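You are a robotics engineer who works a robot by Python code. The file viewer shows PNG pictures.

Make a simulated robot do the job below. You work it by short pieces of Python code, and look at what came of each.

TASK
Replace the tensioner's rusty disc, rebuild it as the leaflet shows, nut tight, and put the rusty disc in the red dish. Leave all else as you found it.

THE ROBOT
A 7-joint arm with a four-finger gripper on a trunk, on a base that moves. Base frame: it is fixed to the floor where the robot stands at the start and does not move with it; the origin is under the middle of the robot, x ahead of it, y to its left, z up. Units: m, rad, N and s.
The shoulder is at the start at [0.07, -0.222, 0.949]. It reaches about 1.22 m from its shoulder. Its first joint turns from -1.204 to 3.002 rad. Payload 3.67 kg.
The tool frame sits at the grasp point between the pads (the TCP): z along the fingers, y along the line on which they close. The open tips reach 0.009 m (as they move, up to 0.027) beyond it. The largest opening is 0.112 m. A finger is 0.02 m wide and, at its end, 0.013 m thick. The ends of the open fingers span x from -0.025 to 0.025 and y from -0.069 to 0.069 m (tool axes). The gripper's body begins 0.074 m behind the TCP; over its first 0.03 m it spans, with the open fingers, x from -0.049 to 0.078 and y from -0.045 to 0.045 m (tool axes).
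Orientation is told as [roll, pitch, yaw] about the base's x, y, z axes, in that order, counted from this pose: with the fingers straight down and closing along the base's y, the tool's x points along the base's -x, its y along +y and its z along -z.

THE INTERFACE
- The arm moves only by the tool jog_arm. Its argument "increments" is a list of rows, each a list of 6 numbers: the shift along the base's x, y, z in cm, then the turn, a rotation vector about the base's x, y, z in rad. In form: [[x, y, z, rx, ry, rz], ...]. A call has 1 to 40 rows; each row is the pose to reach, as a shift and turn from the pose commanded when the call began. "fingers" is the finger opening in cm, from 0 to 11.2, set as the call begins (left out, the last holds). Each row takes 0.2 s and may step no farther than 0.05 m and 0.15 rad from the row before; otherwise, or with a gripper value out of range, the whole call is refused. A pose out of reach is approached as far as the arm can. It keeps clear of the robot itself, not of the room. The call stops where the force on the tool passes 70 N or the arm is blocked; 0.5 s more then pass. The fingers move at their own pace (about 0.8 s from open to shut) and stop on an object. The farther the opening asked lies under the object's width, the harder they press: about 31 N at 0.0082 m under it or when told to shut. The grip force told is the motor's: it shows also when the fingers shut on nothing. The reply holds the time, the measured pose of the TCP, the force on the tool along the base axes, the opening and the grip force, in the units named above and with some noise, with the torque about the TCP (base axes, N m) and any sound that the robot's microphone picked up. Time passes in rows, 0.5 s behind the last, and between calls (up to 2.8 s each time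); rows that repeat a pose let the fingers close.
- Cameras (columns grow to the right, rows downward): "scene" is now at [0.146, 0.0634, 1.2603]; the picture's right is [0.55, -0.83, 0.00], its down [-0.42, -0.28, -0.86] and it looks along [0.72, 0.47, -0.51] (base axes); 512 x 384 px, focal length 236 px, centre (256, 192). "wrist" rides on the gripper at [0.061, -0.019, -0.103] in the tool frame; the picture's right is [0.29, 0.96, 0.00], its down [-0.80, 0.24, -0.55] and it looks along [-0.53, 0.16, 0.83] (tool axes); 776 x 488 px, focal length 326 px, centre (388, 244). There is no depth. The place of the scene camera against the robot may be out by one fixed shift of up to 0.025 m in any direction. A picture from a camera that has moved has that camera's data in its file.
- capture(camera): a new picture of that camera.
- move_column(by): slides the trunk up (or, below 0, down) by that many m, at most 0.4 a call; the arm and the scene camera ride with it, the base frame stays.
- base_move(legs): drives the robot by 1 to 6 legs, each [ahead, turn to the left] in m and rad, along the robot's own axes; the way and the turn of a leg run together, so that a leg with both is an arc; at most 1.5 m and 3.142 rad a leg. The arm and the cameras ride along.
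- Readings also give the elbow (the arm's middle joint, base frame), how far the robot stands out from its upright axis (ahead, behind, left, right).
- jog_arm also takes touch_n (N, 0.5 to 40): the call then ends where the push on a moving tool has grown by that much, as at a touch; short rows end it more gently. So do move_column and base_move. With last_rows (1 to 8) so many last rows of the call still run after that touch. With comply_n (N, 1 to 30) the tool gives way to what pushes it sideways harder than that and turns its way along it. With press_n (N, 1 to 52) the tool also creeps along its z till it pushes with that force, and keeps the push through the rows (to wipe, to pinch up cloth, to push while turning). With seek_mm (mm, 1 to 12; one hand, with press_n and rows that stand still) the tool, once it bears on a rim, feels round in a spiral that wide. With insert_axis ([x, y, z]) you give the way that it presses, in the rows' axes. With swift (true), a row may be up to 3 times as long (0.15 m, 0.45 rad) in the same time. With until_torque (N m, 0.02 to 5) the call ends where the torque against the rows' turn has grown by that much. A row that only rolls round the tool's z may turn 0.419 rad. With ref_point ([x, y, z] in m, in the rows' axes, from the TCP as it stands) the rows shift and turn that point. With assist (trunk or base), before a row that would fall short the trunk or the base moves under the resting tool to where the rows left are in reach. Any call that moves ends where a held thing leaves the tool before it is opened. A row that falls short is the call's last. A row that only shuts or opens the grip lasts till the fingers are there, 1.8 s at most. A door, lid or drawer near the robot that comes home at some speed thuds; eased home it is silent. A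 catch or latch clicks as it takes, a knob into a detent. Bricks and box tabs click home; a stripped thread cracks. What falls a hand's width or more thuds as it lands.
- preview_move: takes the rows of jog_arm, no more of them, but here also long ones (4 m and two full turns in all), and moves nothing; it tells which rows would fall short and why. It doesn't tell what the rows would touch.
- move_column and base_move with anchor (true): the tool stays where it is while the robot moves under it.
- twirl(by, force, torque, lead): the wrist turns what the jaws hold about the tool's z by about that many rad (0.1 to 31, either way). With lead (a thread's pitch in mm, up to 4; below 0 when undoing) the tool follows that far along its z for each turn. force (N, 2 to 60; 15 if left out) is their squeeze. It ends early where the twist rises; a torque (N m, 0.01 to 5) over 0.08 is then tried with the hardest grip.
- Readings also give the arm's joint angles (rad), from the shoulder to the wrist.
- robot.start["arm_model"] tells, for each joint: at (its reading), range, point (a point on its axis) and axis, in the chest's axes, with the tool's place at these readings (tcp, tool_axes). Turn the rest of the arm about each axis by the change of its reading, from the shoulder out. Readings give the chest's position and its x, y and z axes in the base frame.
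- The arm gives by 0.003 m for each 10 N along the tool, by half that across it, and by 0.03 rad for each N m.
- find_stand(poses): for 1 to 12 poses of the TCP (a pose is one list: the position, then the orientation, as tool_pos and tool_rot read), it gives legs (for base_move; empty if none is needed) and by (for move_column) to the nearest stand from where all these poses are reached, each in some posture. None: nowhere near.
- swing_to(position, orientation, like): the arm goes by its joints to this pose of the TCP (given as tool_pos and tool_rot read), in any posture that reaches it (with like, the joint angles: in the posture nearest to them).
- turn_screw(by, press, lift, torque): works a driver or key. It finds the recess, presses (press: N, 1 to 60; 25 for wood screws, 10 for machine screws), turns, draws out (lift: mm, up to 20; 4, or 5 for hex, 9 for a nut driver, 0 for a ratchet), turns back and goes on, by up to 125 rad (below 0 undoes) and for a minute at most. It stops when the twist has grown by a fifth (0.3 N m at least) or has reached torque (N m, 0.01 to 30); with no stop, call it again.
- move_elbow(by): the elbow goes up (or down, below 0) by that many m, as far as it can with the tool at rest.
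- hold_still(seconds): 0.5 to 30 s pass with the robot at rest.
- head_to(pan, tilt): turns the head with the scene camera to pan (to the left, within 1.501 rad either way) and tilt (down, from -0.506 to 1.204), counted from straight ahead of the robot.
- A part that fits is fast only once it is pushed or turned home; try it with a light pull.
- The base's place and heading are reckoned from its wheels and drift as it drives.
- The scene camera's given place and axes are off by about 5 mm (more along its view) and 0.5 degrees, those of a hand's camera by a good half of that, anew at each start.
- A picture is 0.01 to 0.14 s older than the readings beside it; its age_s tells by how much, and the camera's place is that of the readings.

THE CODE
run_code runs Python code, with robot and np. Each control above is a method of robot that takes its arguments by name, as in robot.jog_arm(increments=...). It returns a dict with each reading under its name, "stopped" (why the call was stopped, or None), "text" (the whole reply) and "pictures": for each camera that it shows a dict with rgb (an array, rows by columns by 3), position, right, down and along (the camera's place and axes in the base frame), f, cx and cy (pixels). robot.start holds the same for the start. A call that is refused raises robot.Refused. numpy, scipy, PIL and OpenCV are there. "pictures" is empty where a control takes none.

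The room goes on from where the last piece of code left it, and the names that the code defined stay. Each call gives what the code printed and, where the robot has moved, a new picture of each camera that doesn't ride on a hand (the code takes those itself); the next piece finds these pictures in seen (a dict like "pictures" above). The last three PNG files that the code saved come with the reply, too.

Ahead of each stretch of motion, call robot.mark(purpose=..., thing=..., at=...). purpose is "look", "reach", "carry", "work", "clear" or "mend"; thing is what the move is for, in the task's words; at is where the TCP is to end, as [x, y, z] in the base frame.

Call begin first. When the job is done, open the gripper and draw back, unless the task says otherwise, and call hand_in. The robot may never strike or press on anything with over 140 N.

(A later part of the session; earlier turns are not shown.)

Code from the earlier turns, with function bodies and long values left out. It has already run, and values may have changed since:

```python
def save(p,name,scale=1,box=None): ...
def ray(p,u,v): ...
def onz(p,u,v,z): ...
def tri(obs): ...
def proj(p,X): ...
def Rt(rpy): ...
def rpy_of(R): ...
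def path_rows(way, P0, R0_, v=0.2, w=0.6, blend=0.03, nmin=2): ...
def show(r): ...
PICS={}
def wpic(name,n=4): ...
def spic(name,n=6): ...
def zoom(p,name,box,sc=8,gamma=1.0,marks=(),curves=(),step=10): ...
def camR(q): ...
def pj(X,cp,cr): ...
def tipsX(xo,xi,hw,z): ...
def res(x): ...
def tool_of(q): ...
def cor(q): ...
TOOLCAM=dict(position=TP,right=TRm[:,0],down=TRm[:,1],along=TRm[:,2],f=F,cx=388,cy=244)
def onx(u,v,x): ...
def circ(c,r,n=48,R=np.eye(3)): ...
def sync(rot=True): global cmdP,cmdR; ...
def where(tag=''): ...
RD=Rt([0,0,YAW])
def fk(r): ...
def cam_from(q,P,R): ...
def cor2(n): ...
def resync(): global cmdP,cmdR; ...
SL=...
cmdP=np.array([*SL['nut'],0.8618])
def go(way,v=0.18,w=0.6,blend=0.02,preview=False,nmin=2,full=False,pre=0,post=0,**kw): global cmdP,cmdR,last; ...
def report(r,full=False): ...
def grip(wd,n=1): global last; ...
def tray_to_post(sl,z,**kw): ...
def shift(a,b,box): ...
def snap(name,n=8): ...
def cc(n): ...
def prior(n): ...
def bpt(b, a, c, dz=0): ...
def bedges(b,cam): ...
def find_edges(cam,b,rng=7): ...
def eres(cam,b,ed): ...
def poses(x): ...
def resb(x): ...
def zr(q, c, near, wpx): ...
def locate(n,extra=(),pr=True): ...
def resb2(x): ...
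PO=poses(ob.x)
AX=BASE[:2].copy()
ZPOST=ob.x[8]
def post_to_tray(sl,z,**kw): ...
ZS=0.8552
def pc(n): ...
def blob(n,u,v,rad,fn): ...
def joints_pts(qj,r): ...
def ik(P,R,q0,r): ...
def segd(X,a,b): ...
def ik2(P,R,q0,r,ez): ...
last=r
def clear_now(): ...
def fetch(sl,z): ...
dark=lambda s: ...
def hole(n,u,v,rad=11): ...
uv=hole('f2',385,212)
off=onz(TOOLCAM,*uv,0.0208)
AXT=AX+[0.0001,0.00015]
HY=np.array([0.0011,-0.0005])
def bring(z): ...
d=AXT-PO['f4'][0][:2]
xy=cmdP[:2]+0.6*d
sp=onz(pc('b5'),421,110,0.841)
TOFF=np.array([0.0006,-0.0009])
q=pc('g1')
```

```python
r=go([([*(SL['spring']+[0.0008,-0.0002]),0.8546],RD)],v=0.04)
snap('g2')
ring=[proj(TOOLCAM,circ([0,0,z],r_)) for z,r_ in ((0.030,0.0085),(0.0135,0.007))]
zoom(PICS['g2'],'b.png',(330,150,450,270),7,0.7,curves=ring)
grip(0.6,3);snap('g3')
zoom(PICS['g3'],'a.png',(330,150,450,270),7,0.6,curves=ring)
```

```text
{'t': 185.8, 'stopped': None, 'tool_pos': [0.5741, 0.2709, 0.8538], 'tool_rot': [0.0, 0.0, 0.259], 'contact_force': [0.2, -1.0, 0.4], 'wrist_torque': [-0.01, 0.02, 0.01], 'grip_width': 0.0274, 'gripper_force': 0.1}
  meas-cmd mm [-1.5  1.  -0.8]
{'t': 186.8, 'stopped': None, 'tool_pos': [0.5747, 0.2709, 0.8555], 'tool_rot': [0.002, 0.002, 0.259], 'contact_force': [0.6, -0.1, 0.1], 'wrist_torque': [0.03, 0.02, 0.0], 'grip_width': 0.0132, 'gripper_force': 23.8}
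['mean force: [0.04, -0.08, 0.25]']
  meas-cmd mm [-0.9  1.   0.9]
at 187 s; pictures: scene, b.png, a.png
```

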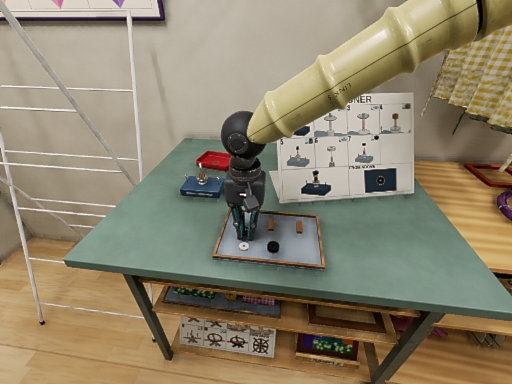

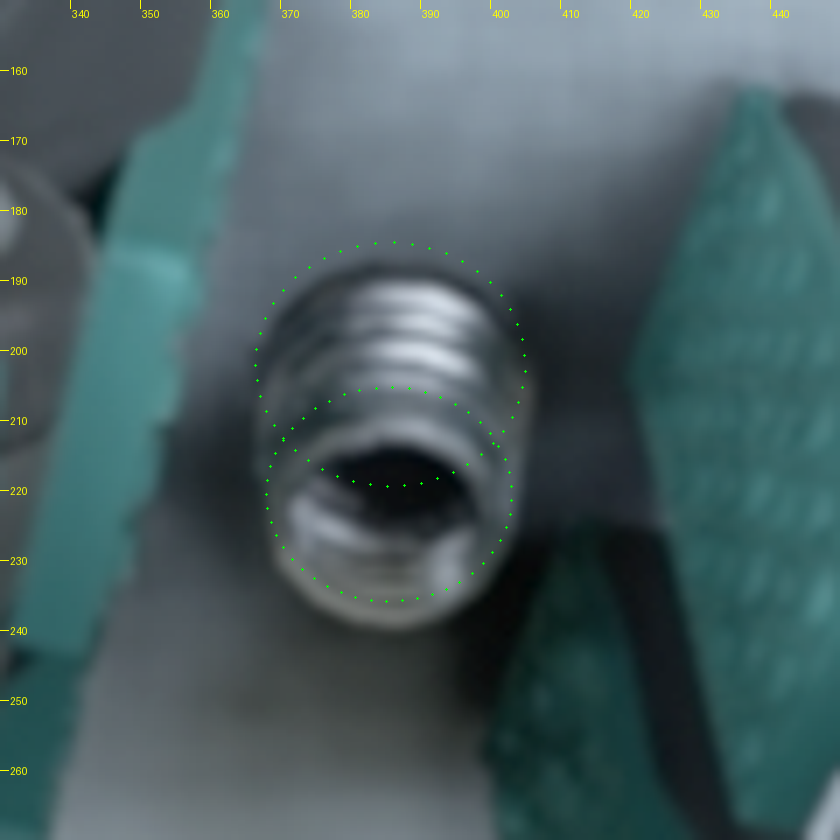

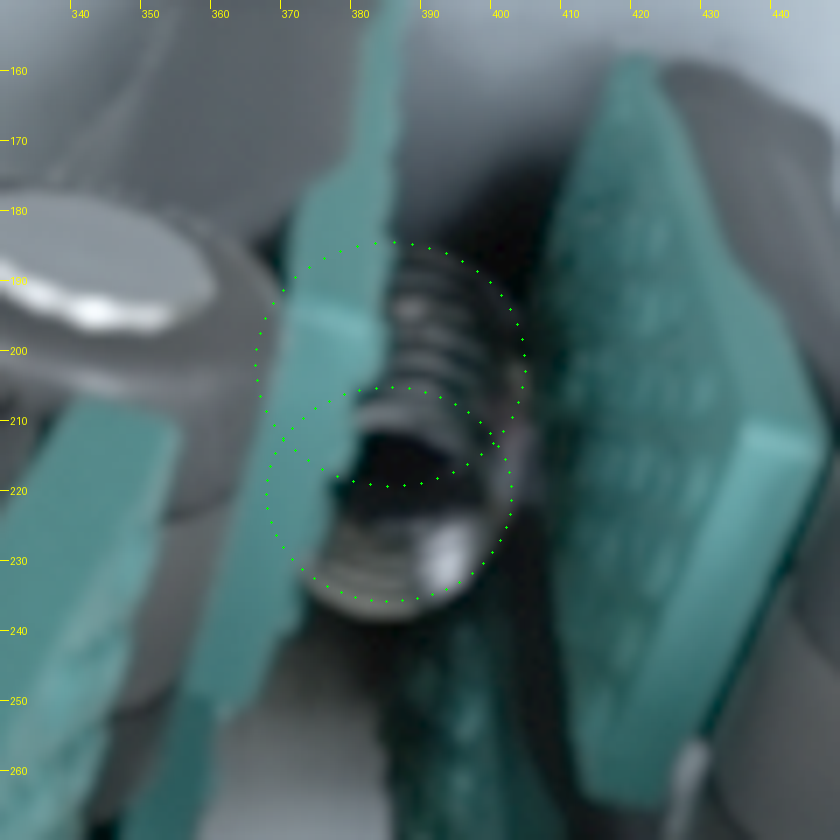

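```python
robot.mark(purpose='carry',thing='spring',at=[*AX,0.911])
HY=np.array([0.0009,-0.0006])
r=bring(0.951)
snap('g4');q=locate('g4')
zoom(q,'b.png',(345,150,425,245),9,0.7,curves=[proj(q,circ([*AX,ZPOST],0.0025))]+ring)
d=AXT-PO['g4'][0][:2];print('corr',d)
xy=cmdP[:2]+0.6*d
if np.linalg.norm(d)<0.0018 and last['gripper_force']>8:
    r=go([([*xy,0.949],RD),([*xy,0.906],RD)],v=0.015,touch_n=3)
    snap('g5');q=locate('g5')
    zoom(q,'a.png',(320,140,460,280),8,0.7,curves=[proj(q,circ([*AX,z],r)) for z,r in [(ZPOST,0.0025),(0.882,0.009),(0.898,0.007)]])
```

```text
{'t': 190.1, 'stopped': None, 'tool_pos': [0.7075, 0.4709, 0.952], 'tool_rot': [-0.002, -0.001, 0.26], 'contact_force': [-0.1, -0.3, 0.7], 'wrist_torque': [0.0, -0.01, -0.02], 'grip_width': 0.0132, 'gripper_force': 24.1}
  meas-cmd mm [-1.2 -1.3  1. ]
g4 vis [0.7077 0.4714 0.9526] [-0.0018 -0.0006  0.2612] vis-cmd mm [-1.  -0.8  1.6] {'near': 60, 'far': 7, 'right': 35, 'left': 23}
corr [0.0002 0.0015]
{'t': 194.0, 'stopped': "stopped in row 17: the force on the tool changed by as much as was asked; the commanded pose now lies on the row's line, as far along as the tool got", 'tool_pos': [0.7086, 0.4727, 0.9101], 'tool_rot': [-0.002, -0.001, 0.26], 'contact_force': [-0.4, -0.8, 2.0], 'wrist_torque': [-0.01, 0.01, 0.0], 'grip_width': 0.0132, 'gripper_force': 23.5}
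["stopped in row 17: the force on the tool changed by as much as was asked; the commanded pose now lies on the row's line, as far along as the tool got"]
  meas-cmd mm [-0.3 -0.4 -0. ]
g5 vis [0.7084 0.4733 0.9111] [-0.0016 -0.0008  0.2607] vis-cmd mm [-0.4  0.2  1. ] {'near': 73, 'far': 12, 'right': 41, 'left': 28}
at 194 s; pictures: scene, b.png, a.png
```

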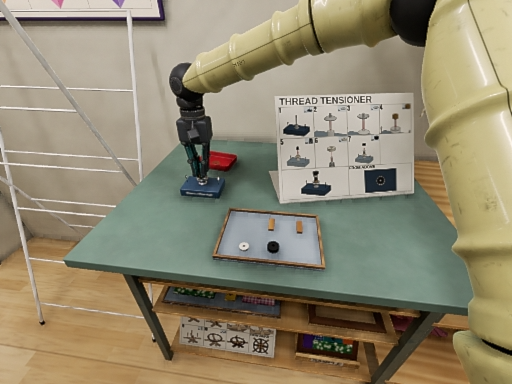

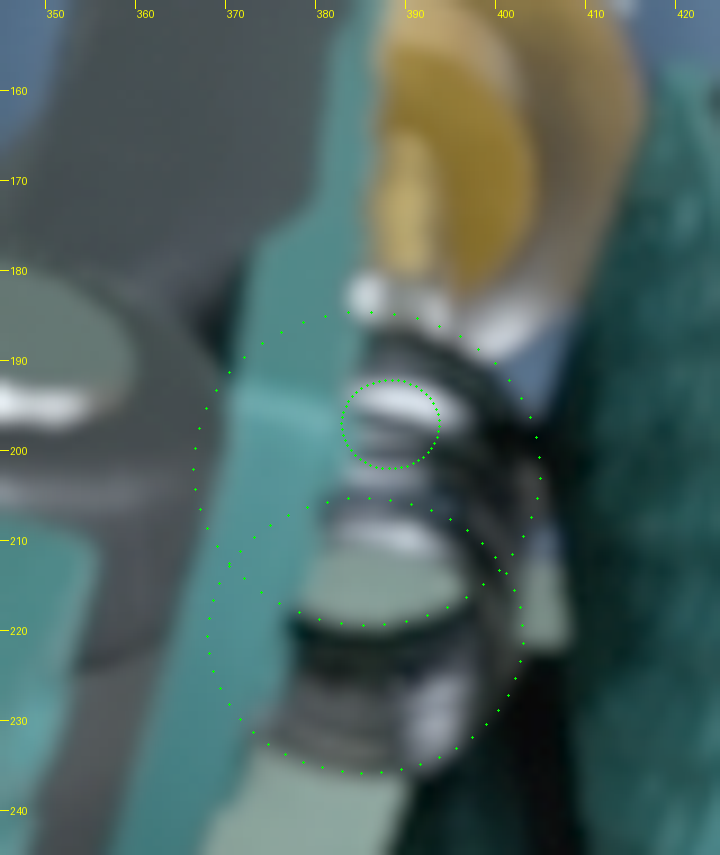

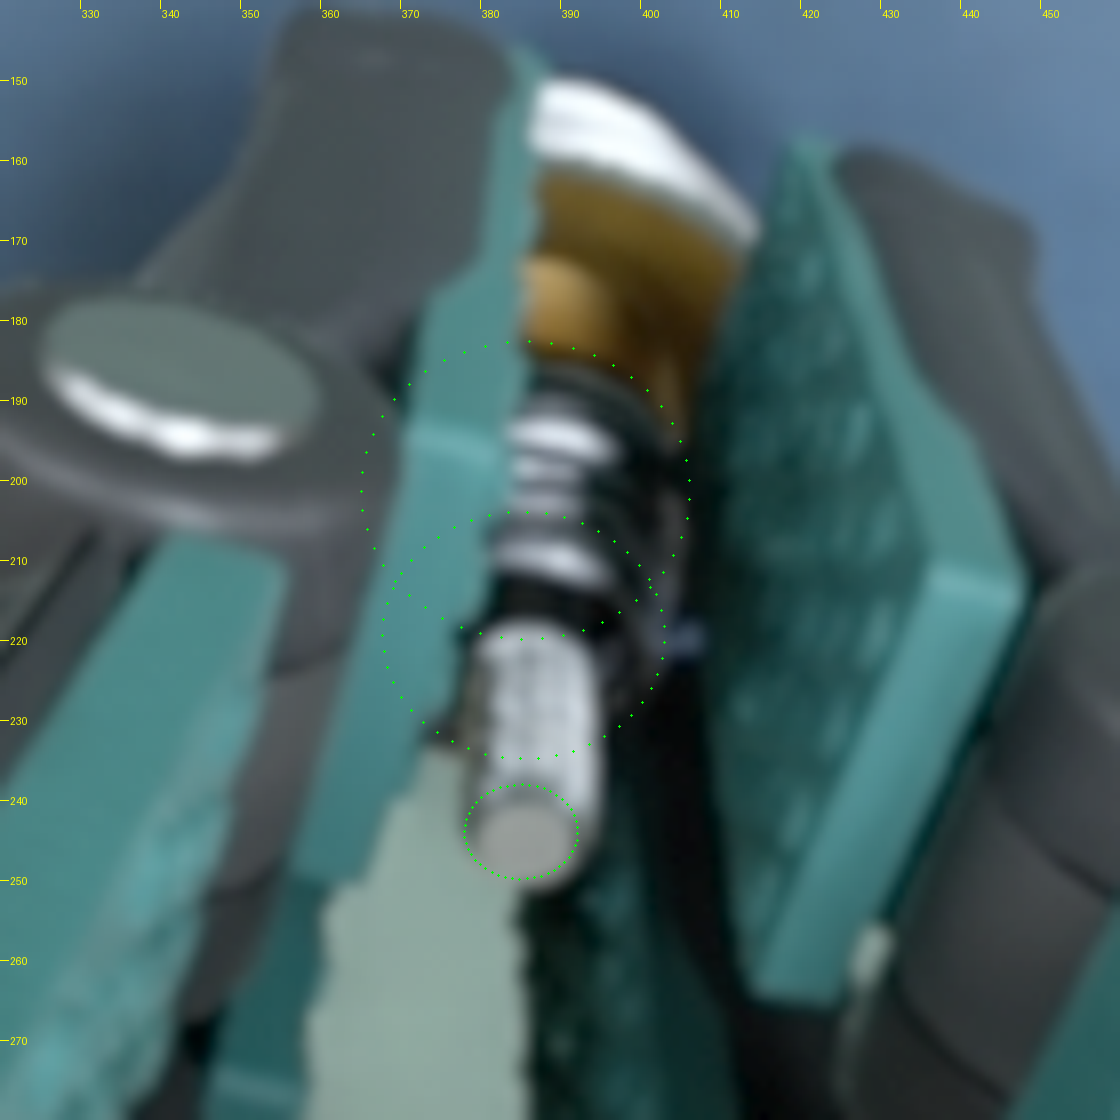

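```python
robot.mark(purpose='clear',thing='spring',at=cmdP.tolist())
grip(3.0);snap('g6');q=locate('g6')
zoom(q,'b.png',(320,140,460,280),6,0.8,curves=[proj(q,circ([*AX,z],r)) for z,r in [(ZPOST,0.0025),(0.898,0.007)]])
WP=onz(pc('s5'),*hole('s5',419,104.5,13),0.831);print(WP,SL['washer'])
robot.mark(purpose='reach',thing='white washer',at=[*WP[:2],0.854])
r=fetch(WP[:2]+[0.001,-0.0005],0.874)
snap('h1');q=pc('h1');uv=hole('h1',*proj(q,WP));print(uv,onz(q,*uv,0.831))
zoom(q,'a.png',(330,130,450,250),7,0.9,curves=[proj(q,circ(WP,0.011))])
```

```text
{'t': 194.6, 'stopped': None, 'tool_pos': [0.708, 0.4734, 0.9091], 'tool_rot': [-0.002, -0.001, 0.26], 'contact_force': [0.1, -0.8, -0.6], 'wrist_torque': [-0.02, -0.01, -0.02], 'grip_width': 0.0301, 'gripper_force': 0.1}
['mean force: [0.05, -0.23, 0.59]']
  meas-cmd mm [-0.9  0.3 -1. ]
g6 vis [0.7081 0.4742 0.9108] [-0.0012 -0.0012  0.2614] vis-cmd mm [-0.7  1.1  0.6] {'near': 75, 'far': 10, 'right': 32, 'left': 23}
[0.5323 0.259  0.831 ] [0.5332 0.259 ]
{'t': 197.6, 'stopped': None, 'tool_pos': [0.5329, 0.2583, 0.8745], 'tool_rot': [-0.002, -0.001, 0.26], 'contact_force': [0.0, 0.6, 0.2], 'wrist_torque': [0.01, 0.04, -0.04], 'grip_width': 0.0301, 'gripper_force': 0.3}
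  meas-cmd mm [-0.4 -0.2  0.5]
(np.float64(389.7110091743119), np.float64(191.79357798165137)) [0.5328 0.2604 0.831 ]
at 198 s; pictures: scene, b.png, a.png
```

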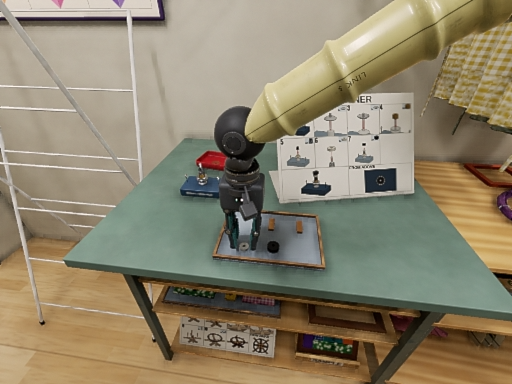

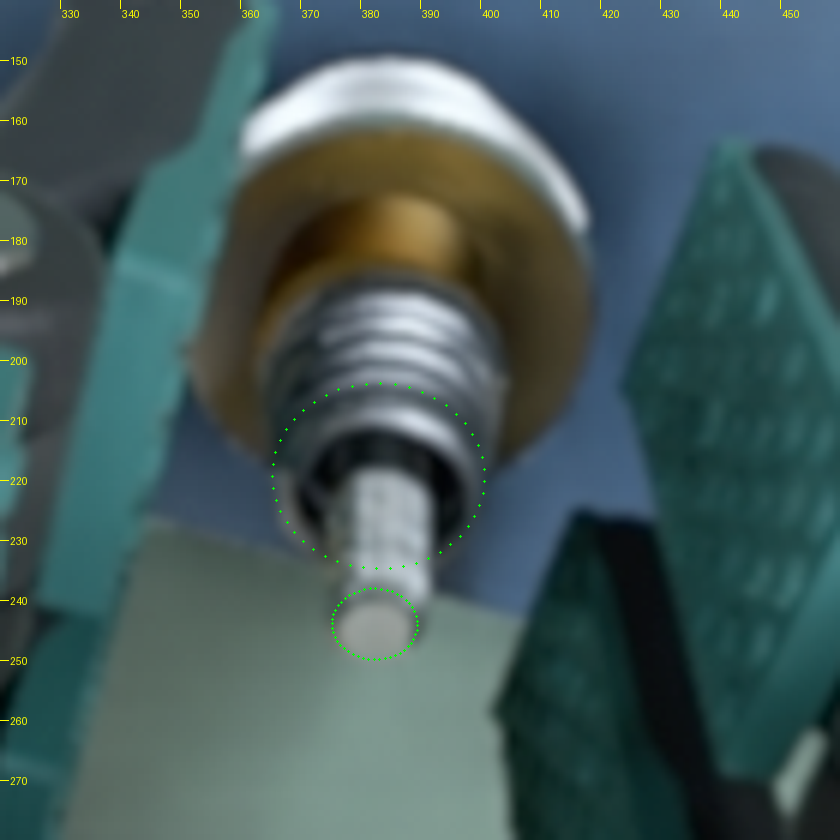

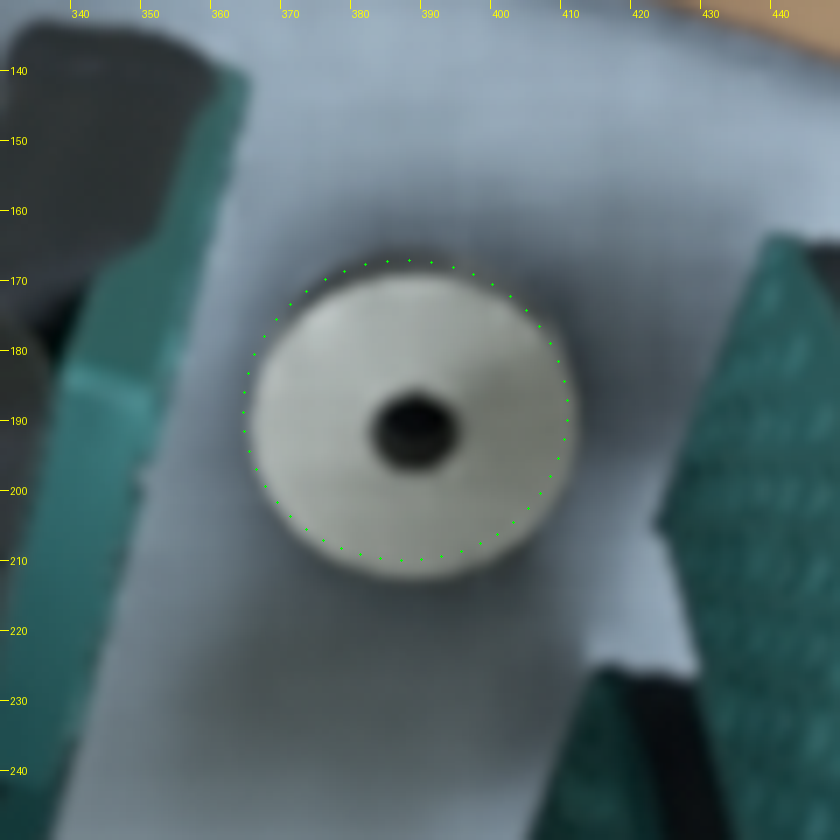

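```python
r=go([([0.5335,0.2595,0.8538],RD)],v=0.025,touch_n=4)
snap('h2');uv=hole('h2',385,212);off=onz(TOOLCAM,*uv,0.022);print(uv,off)
ring=[proj(TOOLCAM,circ([0,0,0.022],r_)) for r_ in (0.011,0.0031)]
zoom(PICS['h2'],'b.png',(330,150,450,270),7,0.7,curves=ring)
if abs(off[0])<0.0011 and abs(off[1])<0.0015:
    grip(1.15,3);snap('h3')
    zoom(PICS['h3'],'a.png',(330,150,450,270),7,0.7,curves=ring)
```

```text
{'t': 199.4, 'stopped': None, 'tool_pos': [0.5327, 0.2603, 0.8538], 'tool_rot': [-0.002, -0.001, 0.26], 'contact_force': [0.1, -0.3, 0.6], 'wrist_torque': [0.01, 0.0, 0.0], 'grip_width': 0.0301, 'gripper_force': 0.1}
  meas-cmd mm [-0.8  0.8  0. ]
(np.float64(384.65384615384613), np.float64(208.56993006993008)) [ 0.001  -0.0008  0.022 ]
{'t': 200.6, 'stopped': None, 'tool_pos': [0.5319, 0.259, 0.8548], 'tool_rot': [0.0, 0.0, 0.26], 'contact_force': [0.0, 0.5, -0.1], 'wrist_torque': [0.0, 0.02, -0.02], 'grip_width': 0.0179, 'gripper_force': 18.0}
['mean force: [0.11, -0.26, -0.08]']
  meas-cmd mm [-1.6 -0.5  1. ]
at 201 s; pictures: scene, b.png, a.png
```

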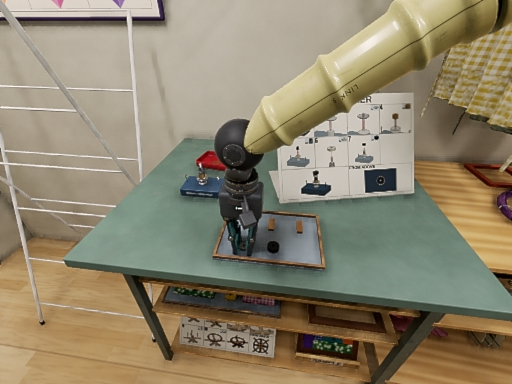

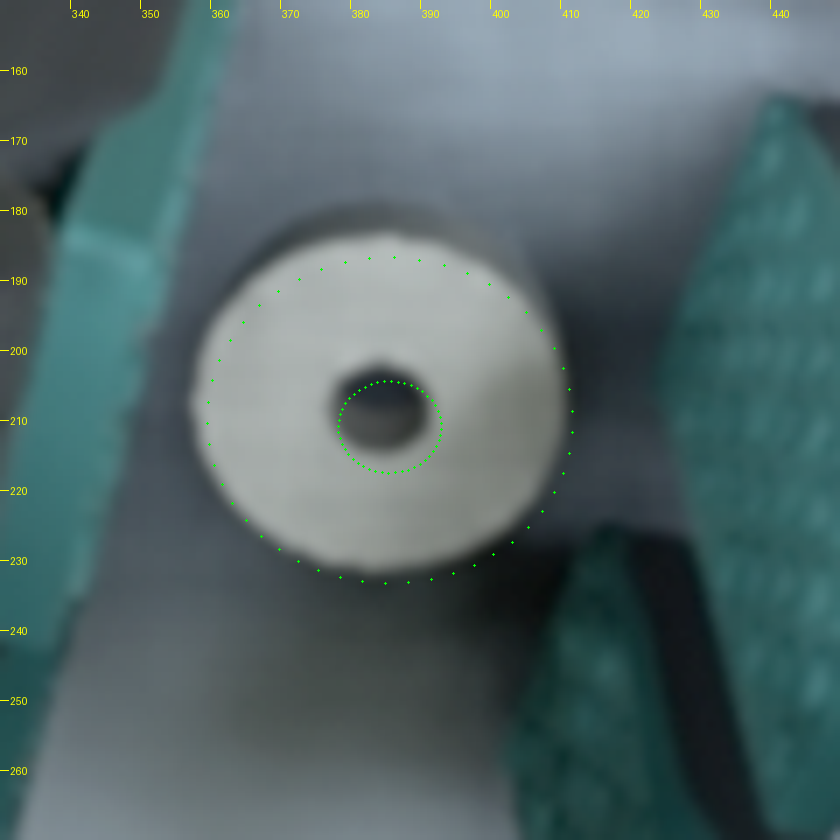

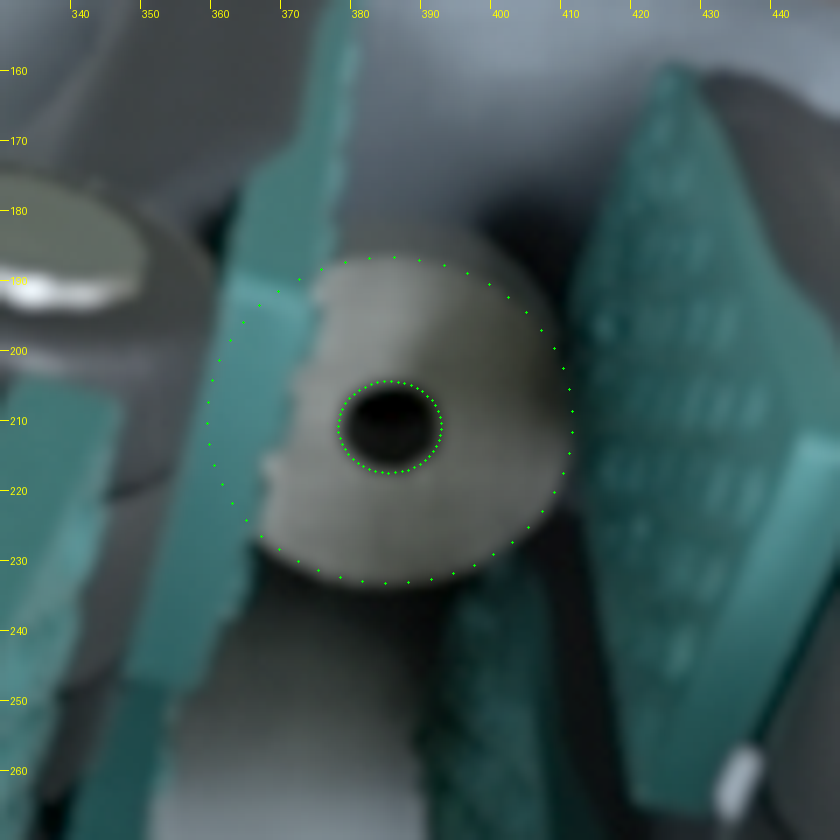

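```python
robot.mark(purpose='carry',thing='white washer',at=[*AX,0.927])
HY=np.array([0.0009,-0.0004])
r=bring(0.9495)
snap('h4');q=locate('h4')
zoom(q,'b.png',(345,150,425,245),9,0.7,curves=[proj(q,circ([*AX,ZPOST],0.0025))]+ring)
d=AXT-PO['h4'][0][:2];print('corr',d)
xy=cmdP[:2]+0.5*d
if np.linalg.norm(d)<0.0018 and last['gripper_force']>8:
    r=go([([*xy,0.948],RD),([*xy,0.922],RD)],v=0.01,touch_n=2.5)
    snap('h5');q=locate('h5')
    zoom(q,'a.png',(320,140,460,280),8,0.7,curves=[proj(q,circ([*AX,z],r)) for z,r in [(ZPOST,0.0025),(0.9042,0.011)]])
```

```text
{'t': 204.1, 'stopped': None, 'tool_pos': [0.7073, 0.4726, 0.9496], 'tool_rot': [-0.002, -0.001, 0.26], 'contact_force': [-0.5, -1.1, -0.4], 'wrist_torque': [0.0, -0.01, -0.02], 'grip_width': 0.0179, 'gripper_force': 18.2}
  meas-cmd mm [-1.4  0.2  0.1]
h4 vis [0.7077 0.4729 0.9502] [-0.0014 -0.001   0.2615] vis-cmd mm [-1.1  0.5  0.7] {'near': 61, 'far': 4, 'right': 34, 'left': 22}
corr [0.0003 0.0001]
{'t': 207.6, 'stopped': "stopped in row 15: the force on the tool changed by as much as was asked; the commanded pose now lies on the row's line, as far along as the tool got", 'tool_pos': [0.7079, 0.4735, 0.9263], 'tool_rot': [0.0, 0.0, 0.26], 'contact_force': [-0.3, -0.7, 1.8], 'wrist_torque': [-0.01, 0.03, 0.06], 'grip_width': 0.0179, 'gripper_force': 18.1}
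["stopped in row 15: the force on the tool changed by as much as was asked; the commanded pose now lies on the row's line, as far along as the tool got"]
  meas-cmd mm [-1.   1.1 -0. ]
h5 vis [0.7081 0.4729 0.9274] [-0.0014  0.0002  0.2613] vis-cmd mm [-0.7  0.5  1.1] {'near': 68, 'far': 6, 'right': 36, 'left': 25}
at 208 s; pictures: scene, b.png, a.png
```

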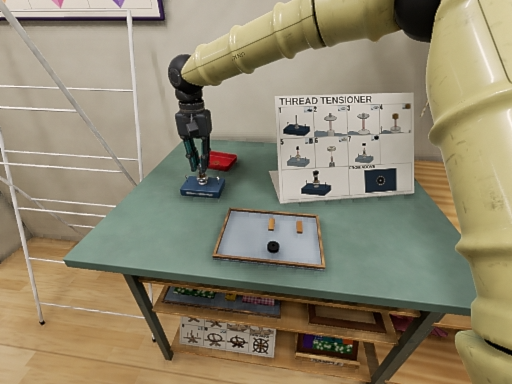

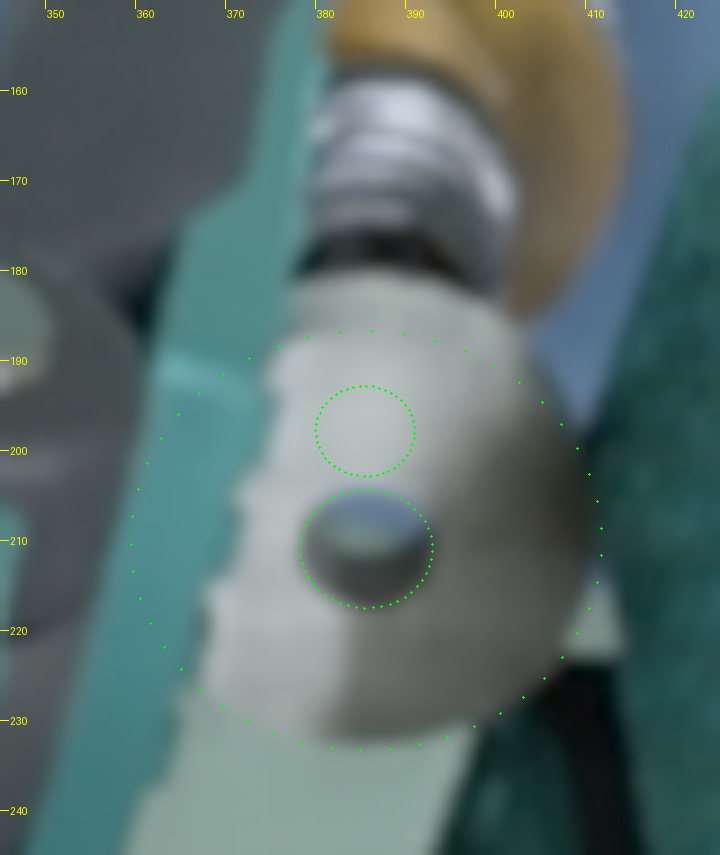

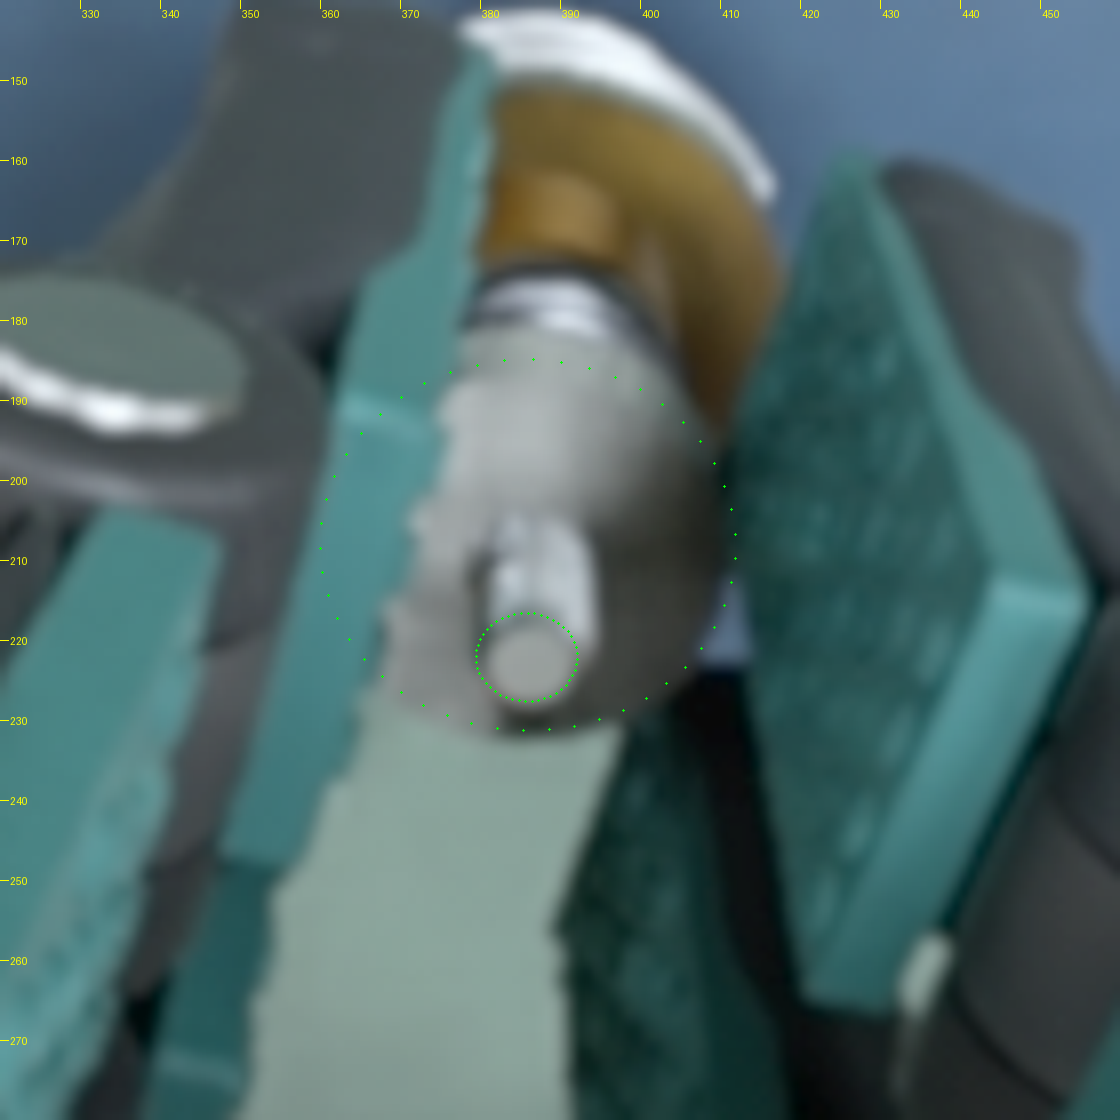

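```python
robot.mark(purpose='clear',thing='white washer',at=cmdP.tolist())
grip(3.5);snap('h6');q=locate('h6')
zoom(q,'b.png',(320,130,460,270),6,0.8,curves=[proj(q,circ([*AX,z],r)) for z,r in [(ZPOST,0.0025),(0.9042,0.011)]])
NP,err=tri([(pc('s5'),*hole('s5',214.5,46.5,20)),(pc('w7'),*hole('w7',213.5,179,14)),(cor('n2'),385.2,211)]);print(NP,err)
robot.mark(purpose='reach',thing="tensioner's nut",at=[*NP[:2],0.859])
r=fetch(NP[:2]+[0.0008,-0.0005],0.882)
snap('k1');q=pc('k1');uv=hole('k1',*proj(q,NP));N1=onz(q,*uv,0.840);print(uv,N1)
zoom(q,'a.png',(330,130,450,250),7,0.6,curves=[proj(q,circ(NP,0.013))])
```

```text
{'t': 208.1, 'stopped': None, 'tool_pos': [0.7083, 0.4733, 0.926], 'tool_rot': [0.0, 0.0, 0.26], 'contact_force': [0.6, -0.6, -0.4], 'wrist_torque': [-0.02, -0.02, -0.02], 'grip_width': 0.0352, 'gripper_force': 0.1}
['mean force: [-0.15, -0.09, 0.36]']
  meas-cmd mm [-0.6  0.9 -0.3]
h6 vis [0.7085 0.4728 0.9271] [-0.0015  0.0002  0.2616] vis-cmd mm [-0.4  0.4  0.8] {'near': 69, 'far': 8, 'right': 30, 'left': 18}
[0.5509 0.1955 0.8397] [0.0008, 0.0007, 0.0011]
{'t': 211.8, 'stopped': None, 'tool_pos': [0.5492, 0.1978, 0.8806], 'tool_rot': [-0.002, 0.0, 0.26], 'contact_force': [0.4, 0.7, -0.1], 'wrist_torque': [0.0, -0.01, 0.02], 'grip_width': 0.0352, 'gripper_force': 0.0}
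  meas-cmd mm [-2.5  2.8 -1.4]
(np.float64(383.14084507042253), np.float64(191.09154929577466)) [0.5507 0.1955 0.84  ]
at 212 s; pictures: scene, b.png, a.png
```

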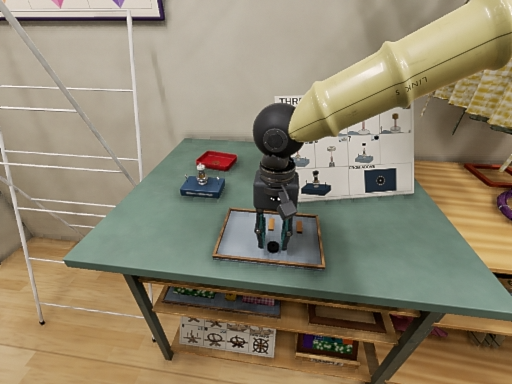

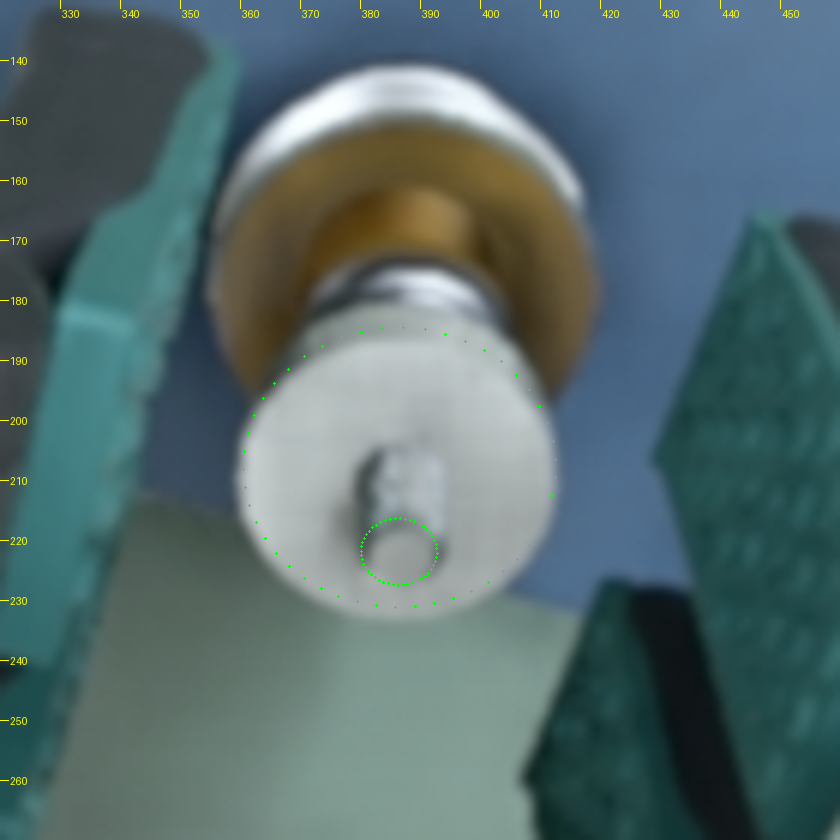

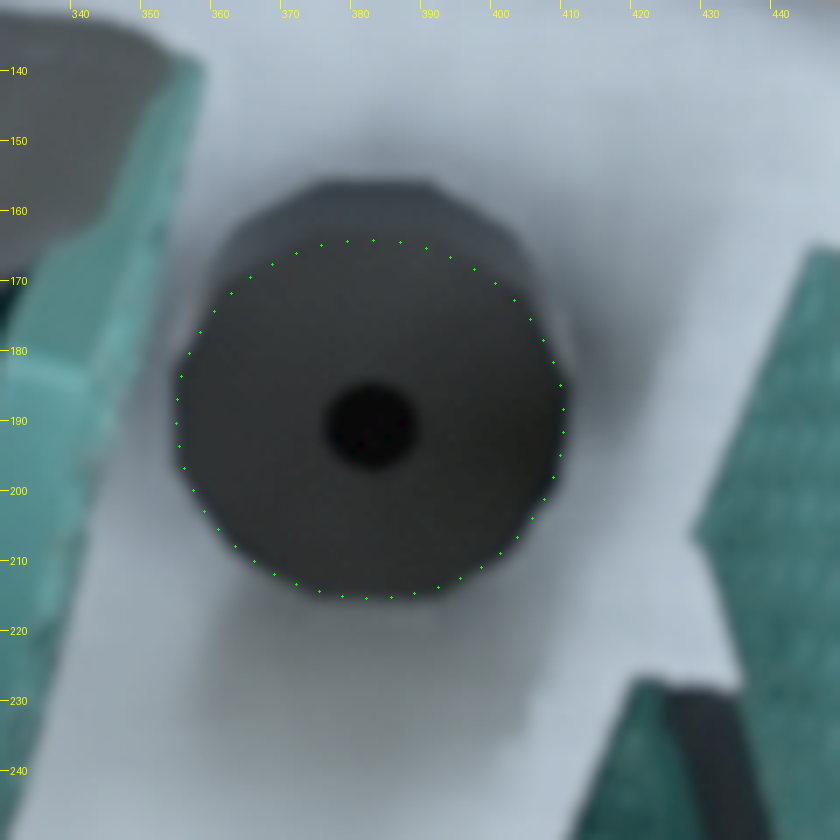

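```python
r=go([([0.5516,0.1948,0.8585],RD)],v=0.04)
snap('k2');uv=hole('k2',385,214);off=onz(TOOLCAM,*uv,0.0185);print(uv,off)
ring=[proj(TOOLCAM,circ([0,0,0.0185],r_)) for r_ in (0.013,0.0031)]
zoom(PICS['k2'],'b.png',(330,150,450,270),7,0.6,curves=ring)
if abs(off[0])<0.0011 and abs(off[1])<0.0015:
    grip(1.75,3);snap('k3');uv=hole('k3',385,214);print(uv,onz(TOOLCAM,*uv,0.0185))
    zoom(PICS['k3'],'a.png',(330,150,450,270),7,0.6,curves=ring)
```

```text
{'t': 213.1, 'stopped': None, 'tool_pos': [0.5495, 0.1963, 0.8579], 'tool_rot': [0.0, 0.0, 0.26], 'contact_force': [0.3, -0.5, -0.8], 'wrist_torque': [-0.01, -0.05, 0.01], 'grip_width': 0.0352, 'gripper_force': 0.1}
  meas-cmd mm [-2.1  1.5 -0.6]
(np.float64(383.2942857142857), np.float64(216.27142857142857)) [-0.0008 -0.0008  0.0185]
{'t': 214.9, 'stopped': None, 'tool_pos': [0.549, 0.1941, 0.8575], 'tool_rot': [0.0, 0.0, 0.26], 'contact_force': [-0.1, 0.6, -0.1], 'wrist_torque': [0.02, 0.0, 0.02], 'grip_width': 0.0243, 'gripper_force': 18.0}
['mean force: [-0.13, 0.0, 0.38]']
  meas-cmd mm [-2.6 -0.7 -1. ]
(np.float64(385.9708994708995), np.float64(217.32010582010582)) [-0.001   0.0004  0.0185]
at 215 s; pictures: scene, b.png, a.png
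```

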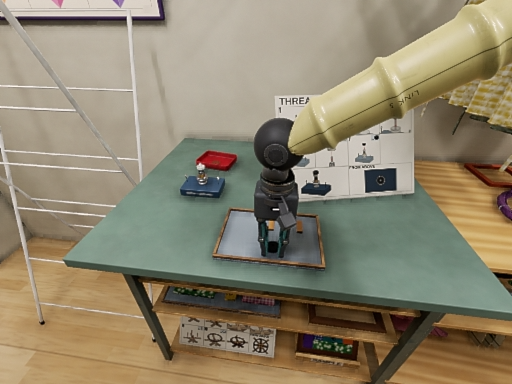

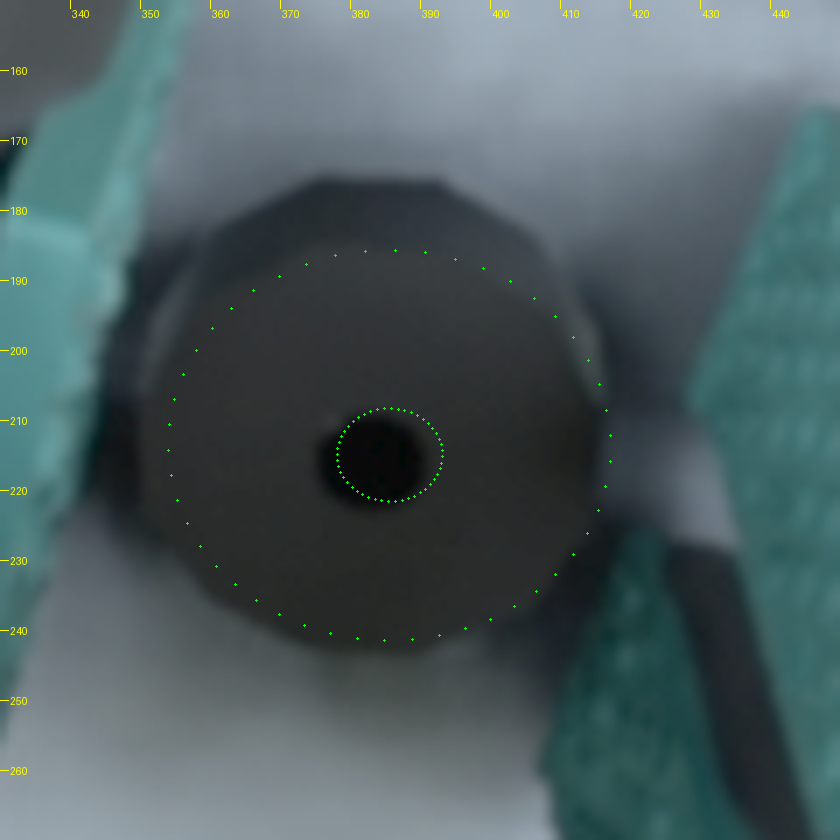

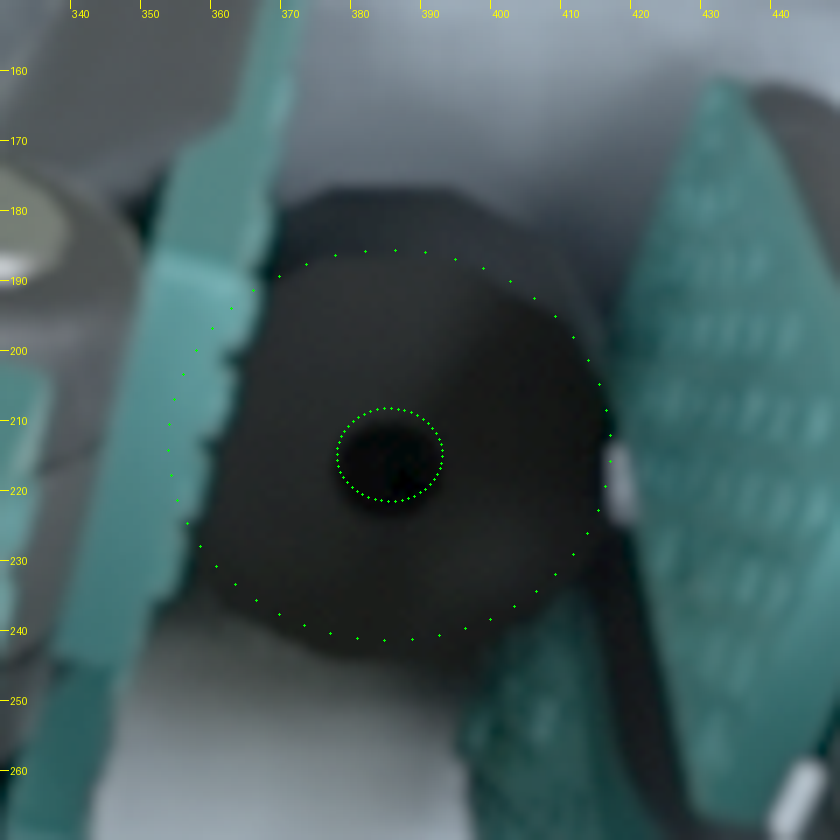

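```python
robot.mark(purpose='carry',thing="tensioner's nut",at=[*AX,0.942])
r=bring(0.953)
snap('k4');q=locate('k4');uv=hole('k4',385,216);print(uv,onx(*uv,0))
ring=[proj(TOOLCAM,circ([0,0,0.017],r_)) for r_ in (0.013,0.0031)]
zoom(q,'b.png',(345,150,425,250),9,0.6,curves=[proj(q,circ([*AX,ZPOST],0.0025))]+ring)
d=AXT-PO['k4'][0][:2];print('corr',d)
xy=cmdP[:2]+0.5*d
if np.linalg.norm(d)<0.0018 and last['gripper_force']>8:
    r=go([([*xy,0.9515],RD),([*xy,0.937],RD)],v=0.008,touch_n=3)
    snap('k5');q=locate('k5')
    zoom(q,'a.png',(320,140,460,280),8,0.6,curves=[proj(q,circ([*AX,z],r)) for z,r in [(ZPOST,0.0025)]]+ring)
```

```text
{'t': 218.6, 'stopped': None, 'tool_pos': [0.7066, 0.4727, 0.9539], 'tool_rot': [0.0, 0.0, 0.26], 'contact_force': [0.4, 0.1, 0.7], 'wrist_torque': [0.02, 0.0, 0.01], 'grip_width': 0.0243, 'gripper_force': 18.4}
  meas-cmd mm [-2.1  0.3  0.9]
k4 vis [0.7074 0.4728 0.9543] [-0.0002  0.      0.2609] vis-cmd mm [-1.3  0.4  1.3] {'near': 60, 'right': 34, 'left': 19}
(np.float64(386.758064516129), np.float64(218.1505376344086)) [0.     0.0005 0.0162]
corr [0.0005 0.0001]
{'t': 221.3, 'stopped': "stopped in row 11: the force on the tool changed by as much as was asked; the commanded pose now lies on the row's line, as far along as the tool got", 'tool_pos': [0.7074, 0.4731, 0.9389], 'tool_rot': [-0.002, 0.002, 0.259], 'contact_force': [1.6, -3.2, 0.5], 'wrist_torque': [-0.07, 0.01, 0.0], 'grip_width': 0.0243, 'gripper_force': 18.4}
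["stopped in row 11: the force on the tool changed by as much as was asked; the commanded pose now lies on the row's line, as far along as the tool got"]
  meas-cmd mm [-1.6  0.7 -0. ]
k5 vis [0.7075 0.473  0.9414] [-0.0025  0.0021  0.2602] vis-cmd mm [-1.5  0.6  2.5] {'near': 64, 'right': 34, 'left': 22}
at 221 s; pictures: scene, b.png, a.png
```

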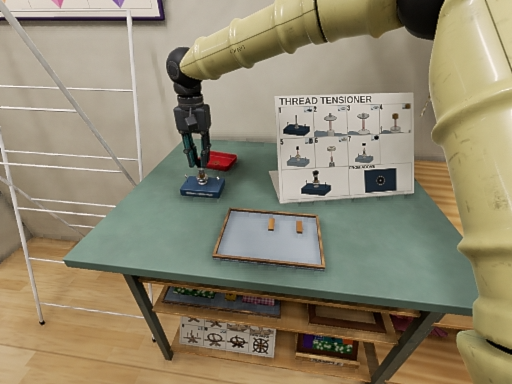

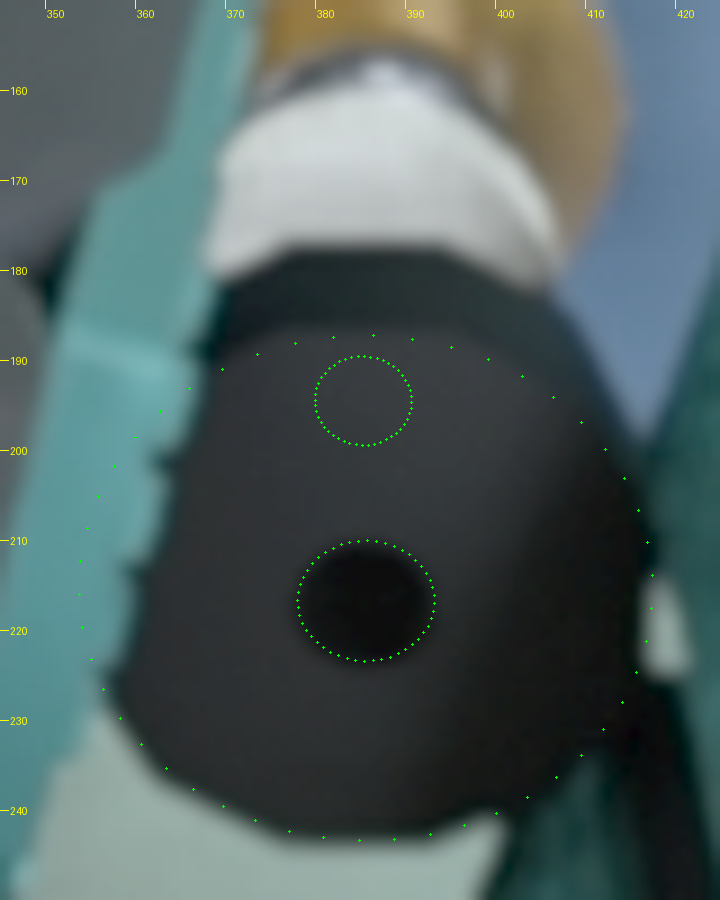

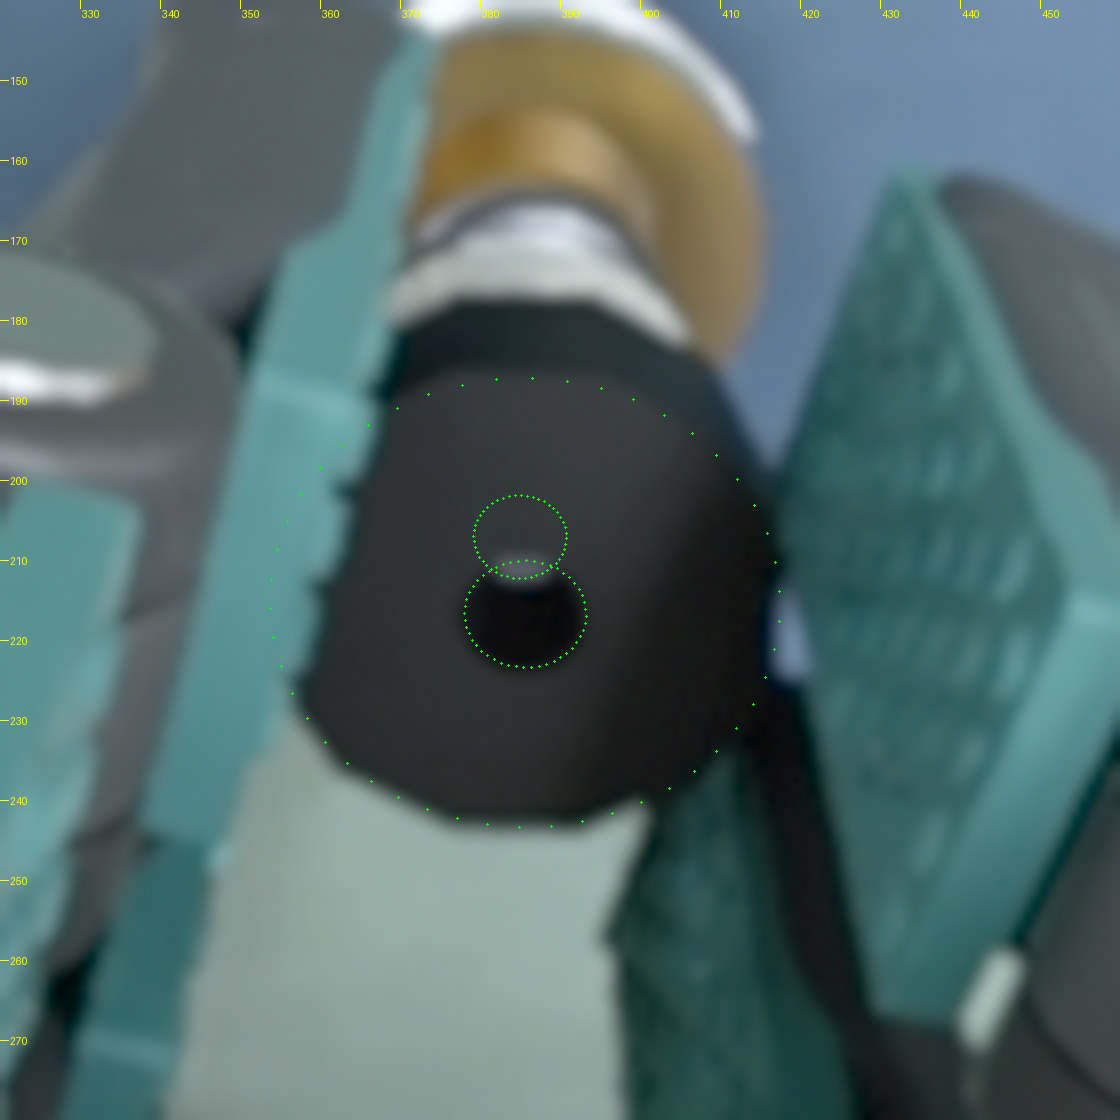

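```python
robot.mark(purpose='work',thing="tensioner's nut",at=[*AX,0.936])
r=robot.twirl(by=31,force=15,torque=0.25,lead=1.3);last=r
print(r['text']);resync()
p=snap('k6');save(p,'w.png',2);q=locate('k6')
zoom(q,'a.png',(335,130,435,255),9,0.55,curves=[proj(q,circ([*AX,z],r)) for z,r in [(0.9195,0.0031),(0.9195,0.013)]])
```

```text
t: 282.6
tool_pos: [0.7081, 0.4728, 0.9356]
tool_rot: [0.008, 0.0, -1.067]
contact_force: [0.0, 0.4, -0.4]
mean force: [-0.78, 0.15, 0.11]
wrist_torque: [0.01, -0.02, 0.0]
grip_width: 0.0361
gripper_force: 0.1
joint angles: [2.063, 0.4, 1.26, 1.506, 2.019, 1.504, -0.461]
elbow: [0.6943, -0.0121, 1.1736]
trunk travel left (down, up): [-0.397, 0.443]
robot x, y, heading: [0.0531, 0.0283, 0.594]
stands out: [0.845, 0.28, 0.3, 0.483]
chest position: [0.0538, 0.0294, 0.9488]
chest axes: [[0.828, 0.5608, -0.0002], [-0.5608, 0.828, 0.0003], [0.0003, -0.0001, 1.0]]
head pan, tilt: [-0.222, 0.6]
fingers rolled: 25.325
strokes: 11
stopped: the twist at the wrist rose to the torque asked for
k6 vis [0.7091 0.4721 0.9336] [ 0.0074 -0.0018 -1.0664] vis-cmd mm [ 0.8 -0.5 -1.8] {'near': 41, 'far': 24, 'left': 47}
at 283 s; pictures: scene, w.png, a.png
```

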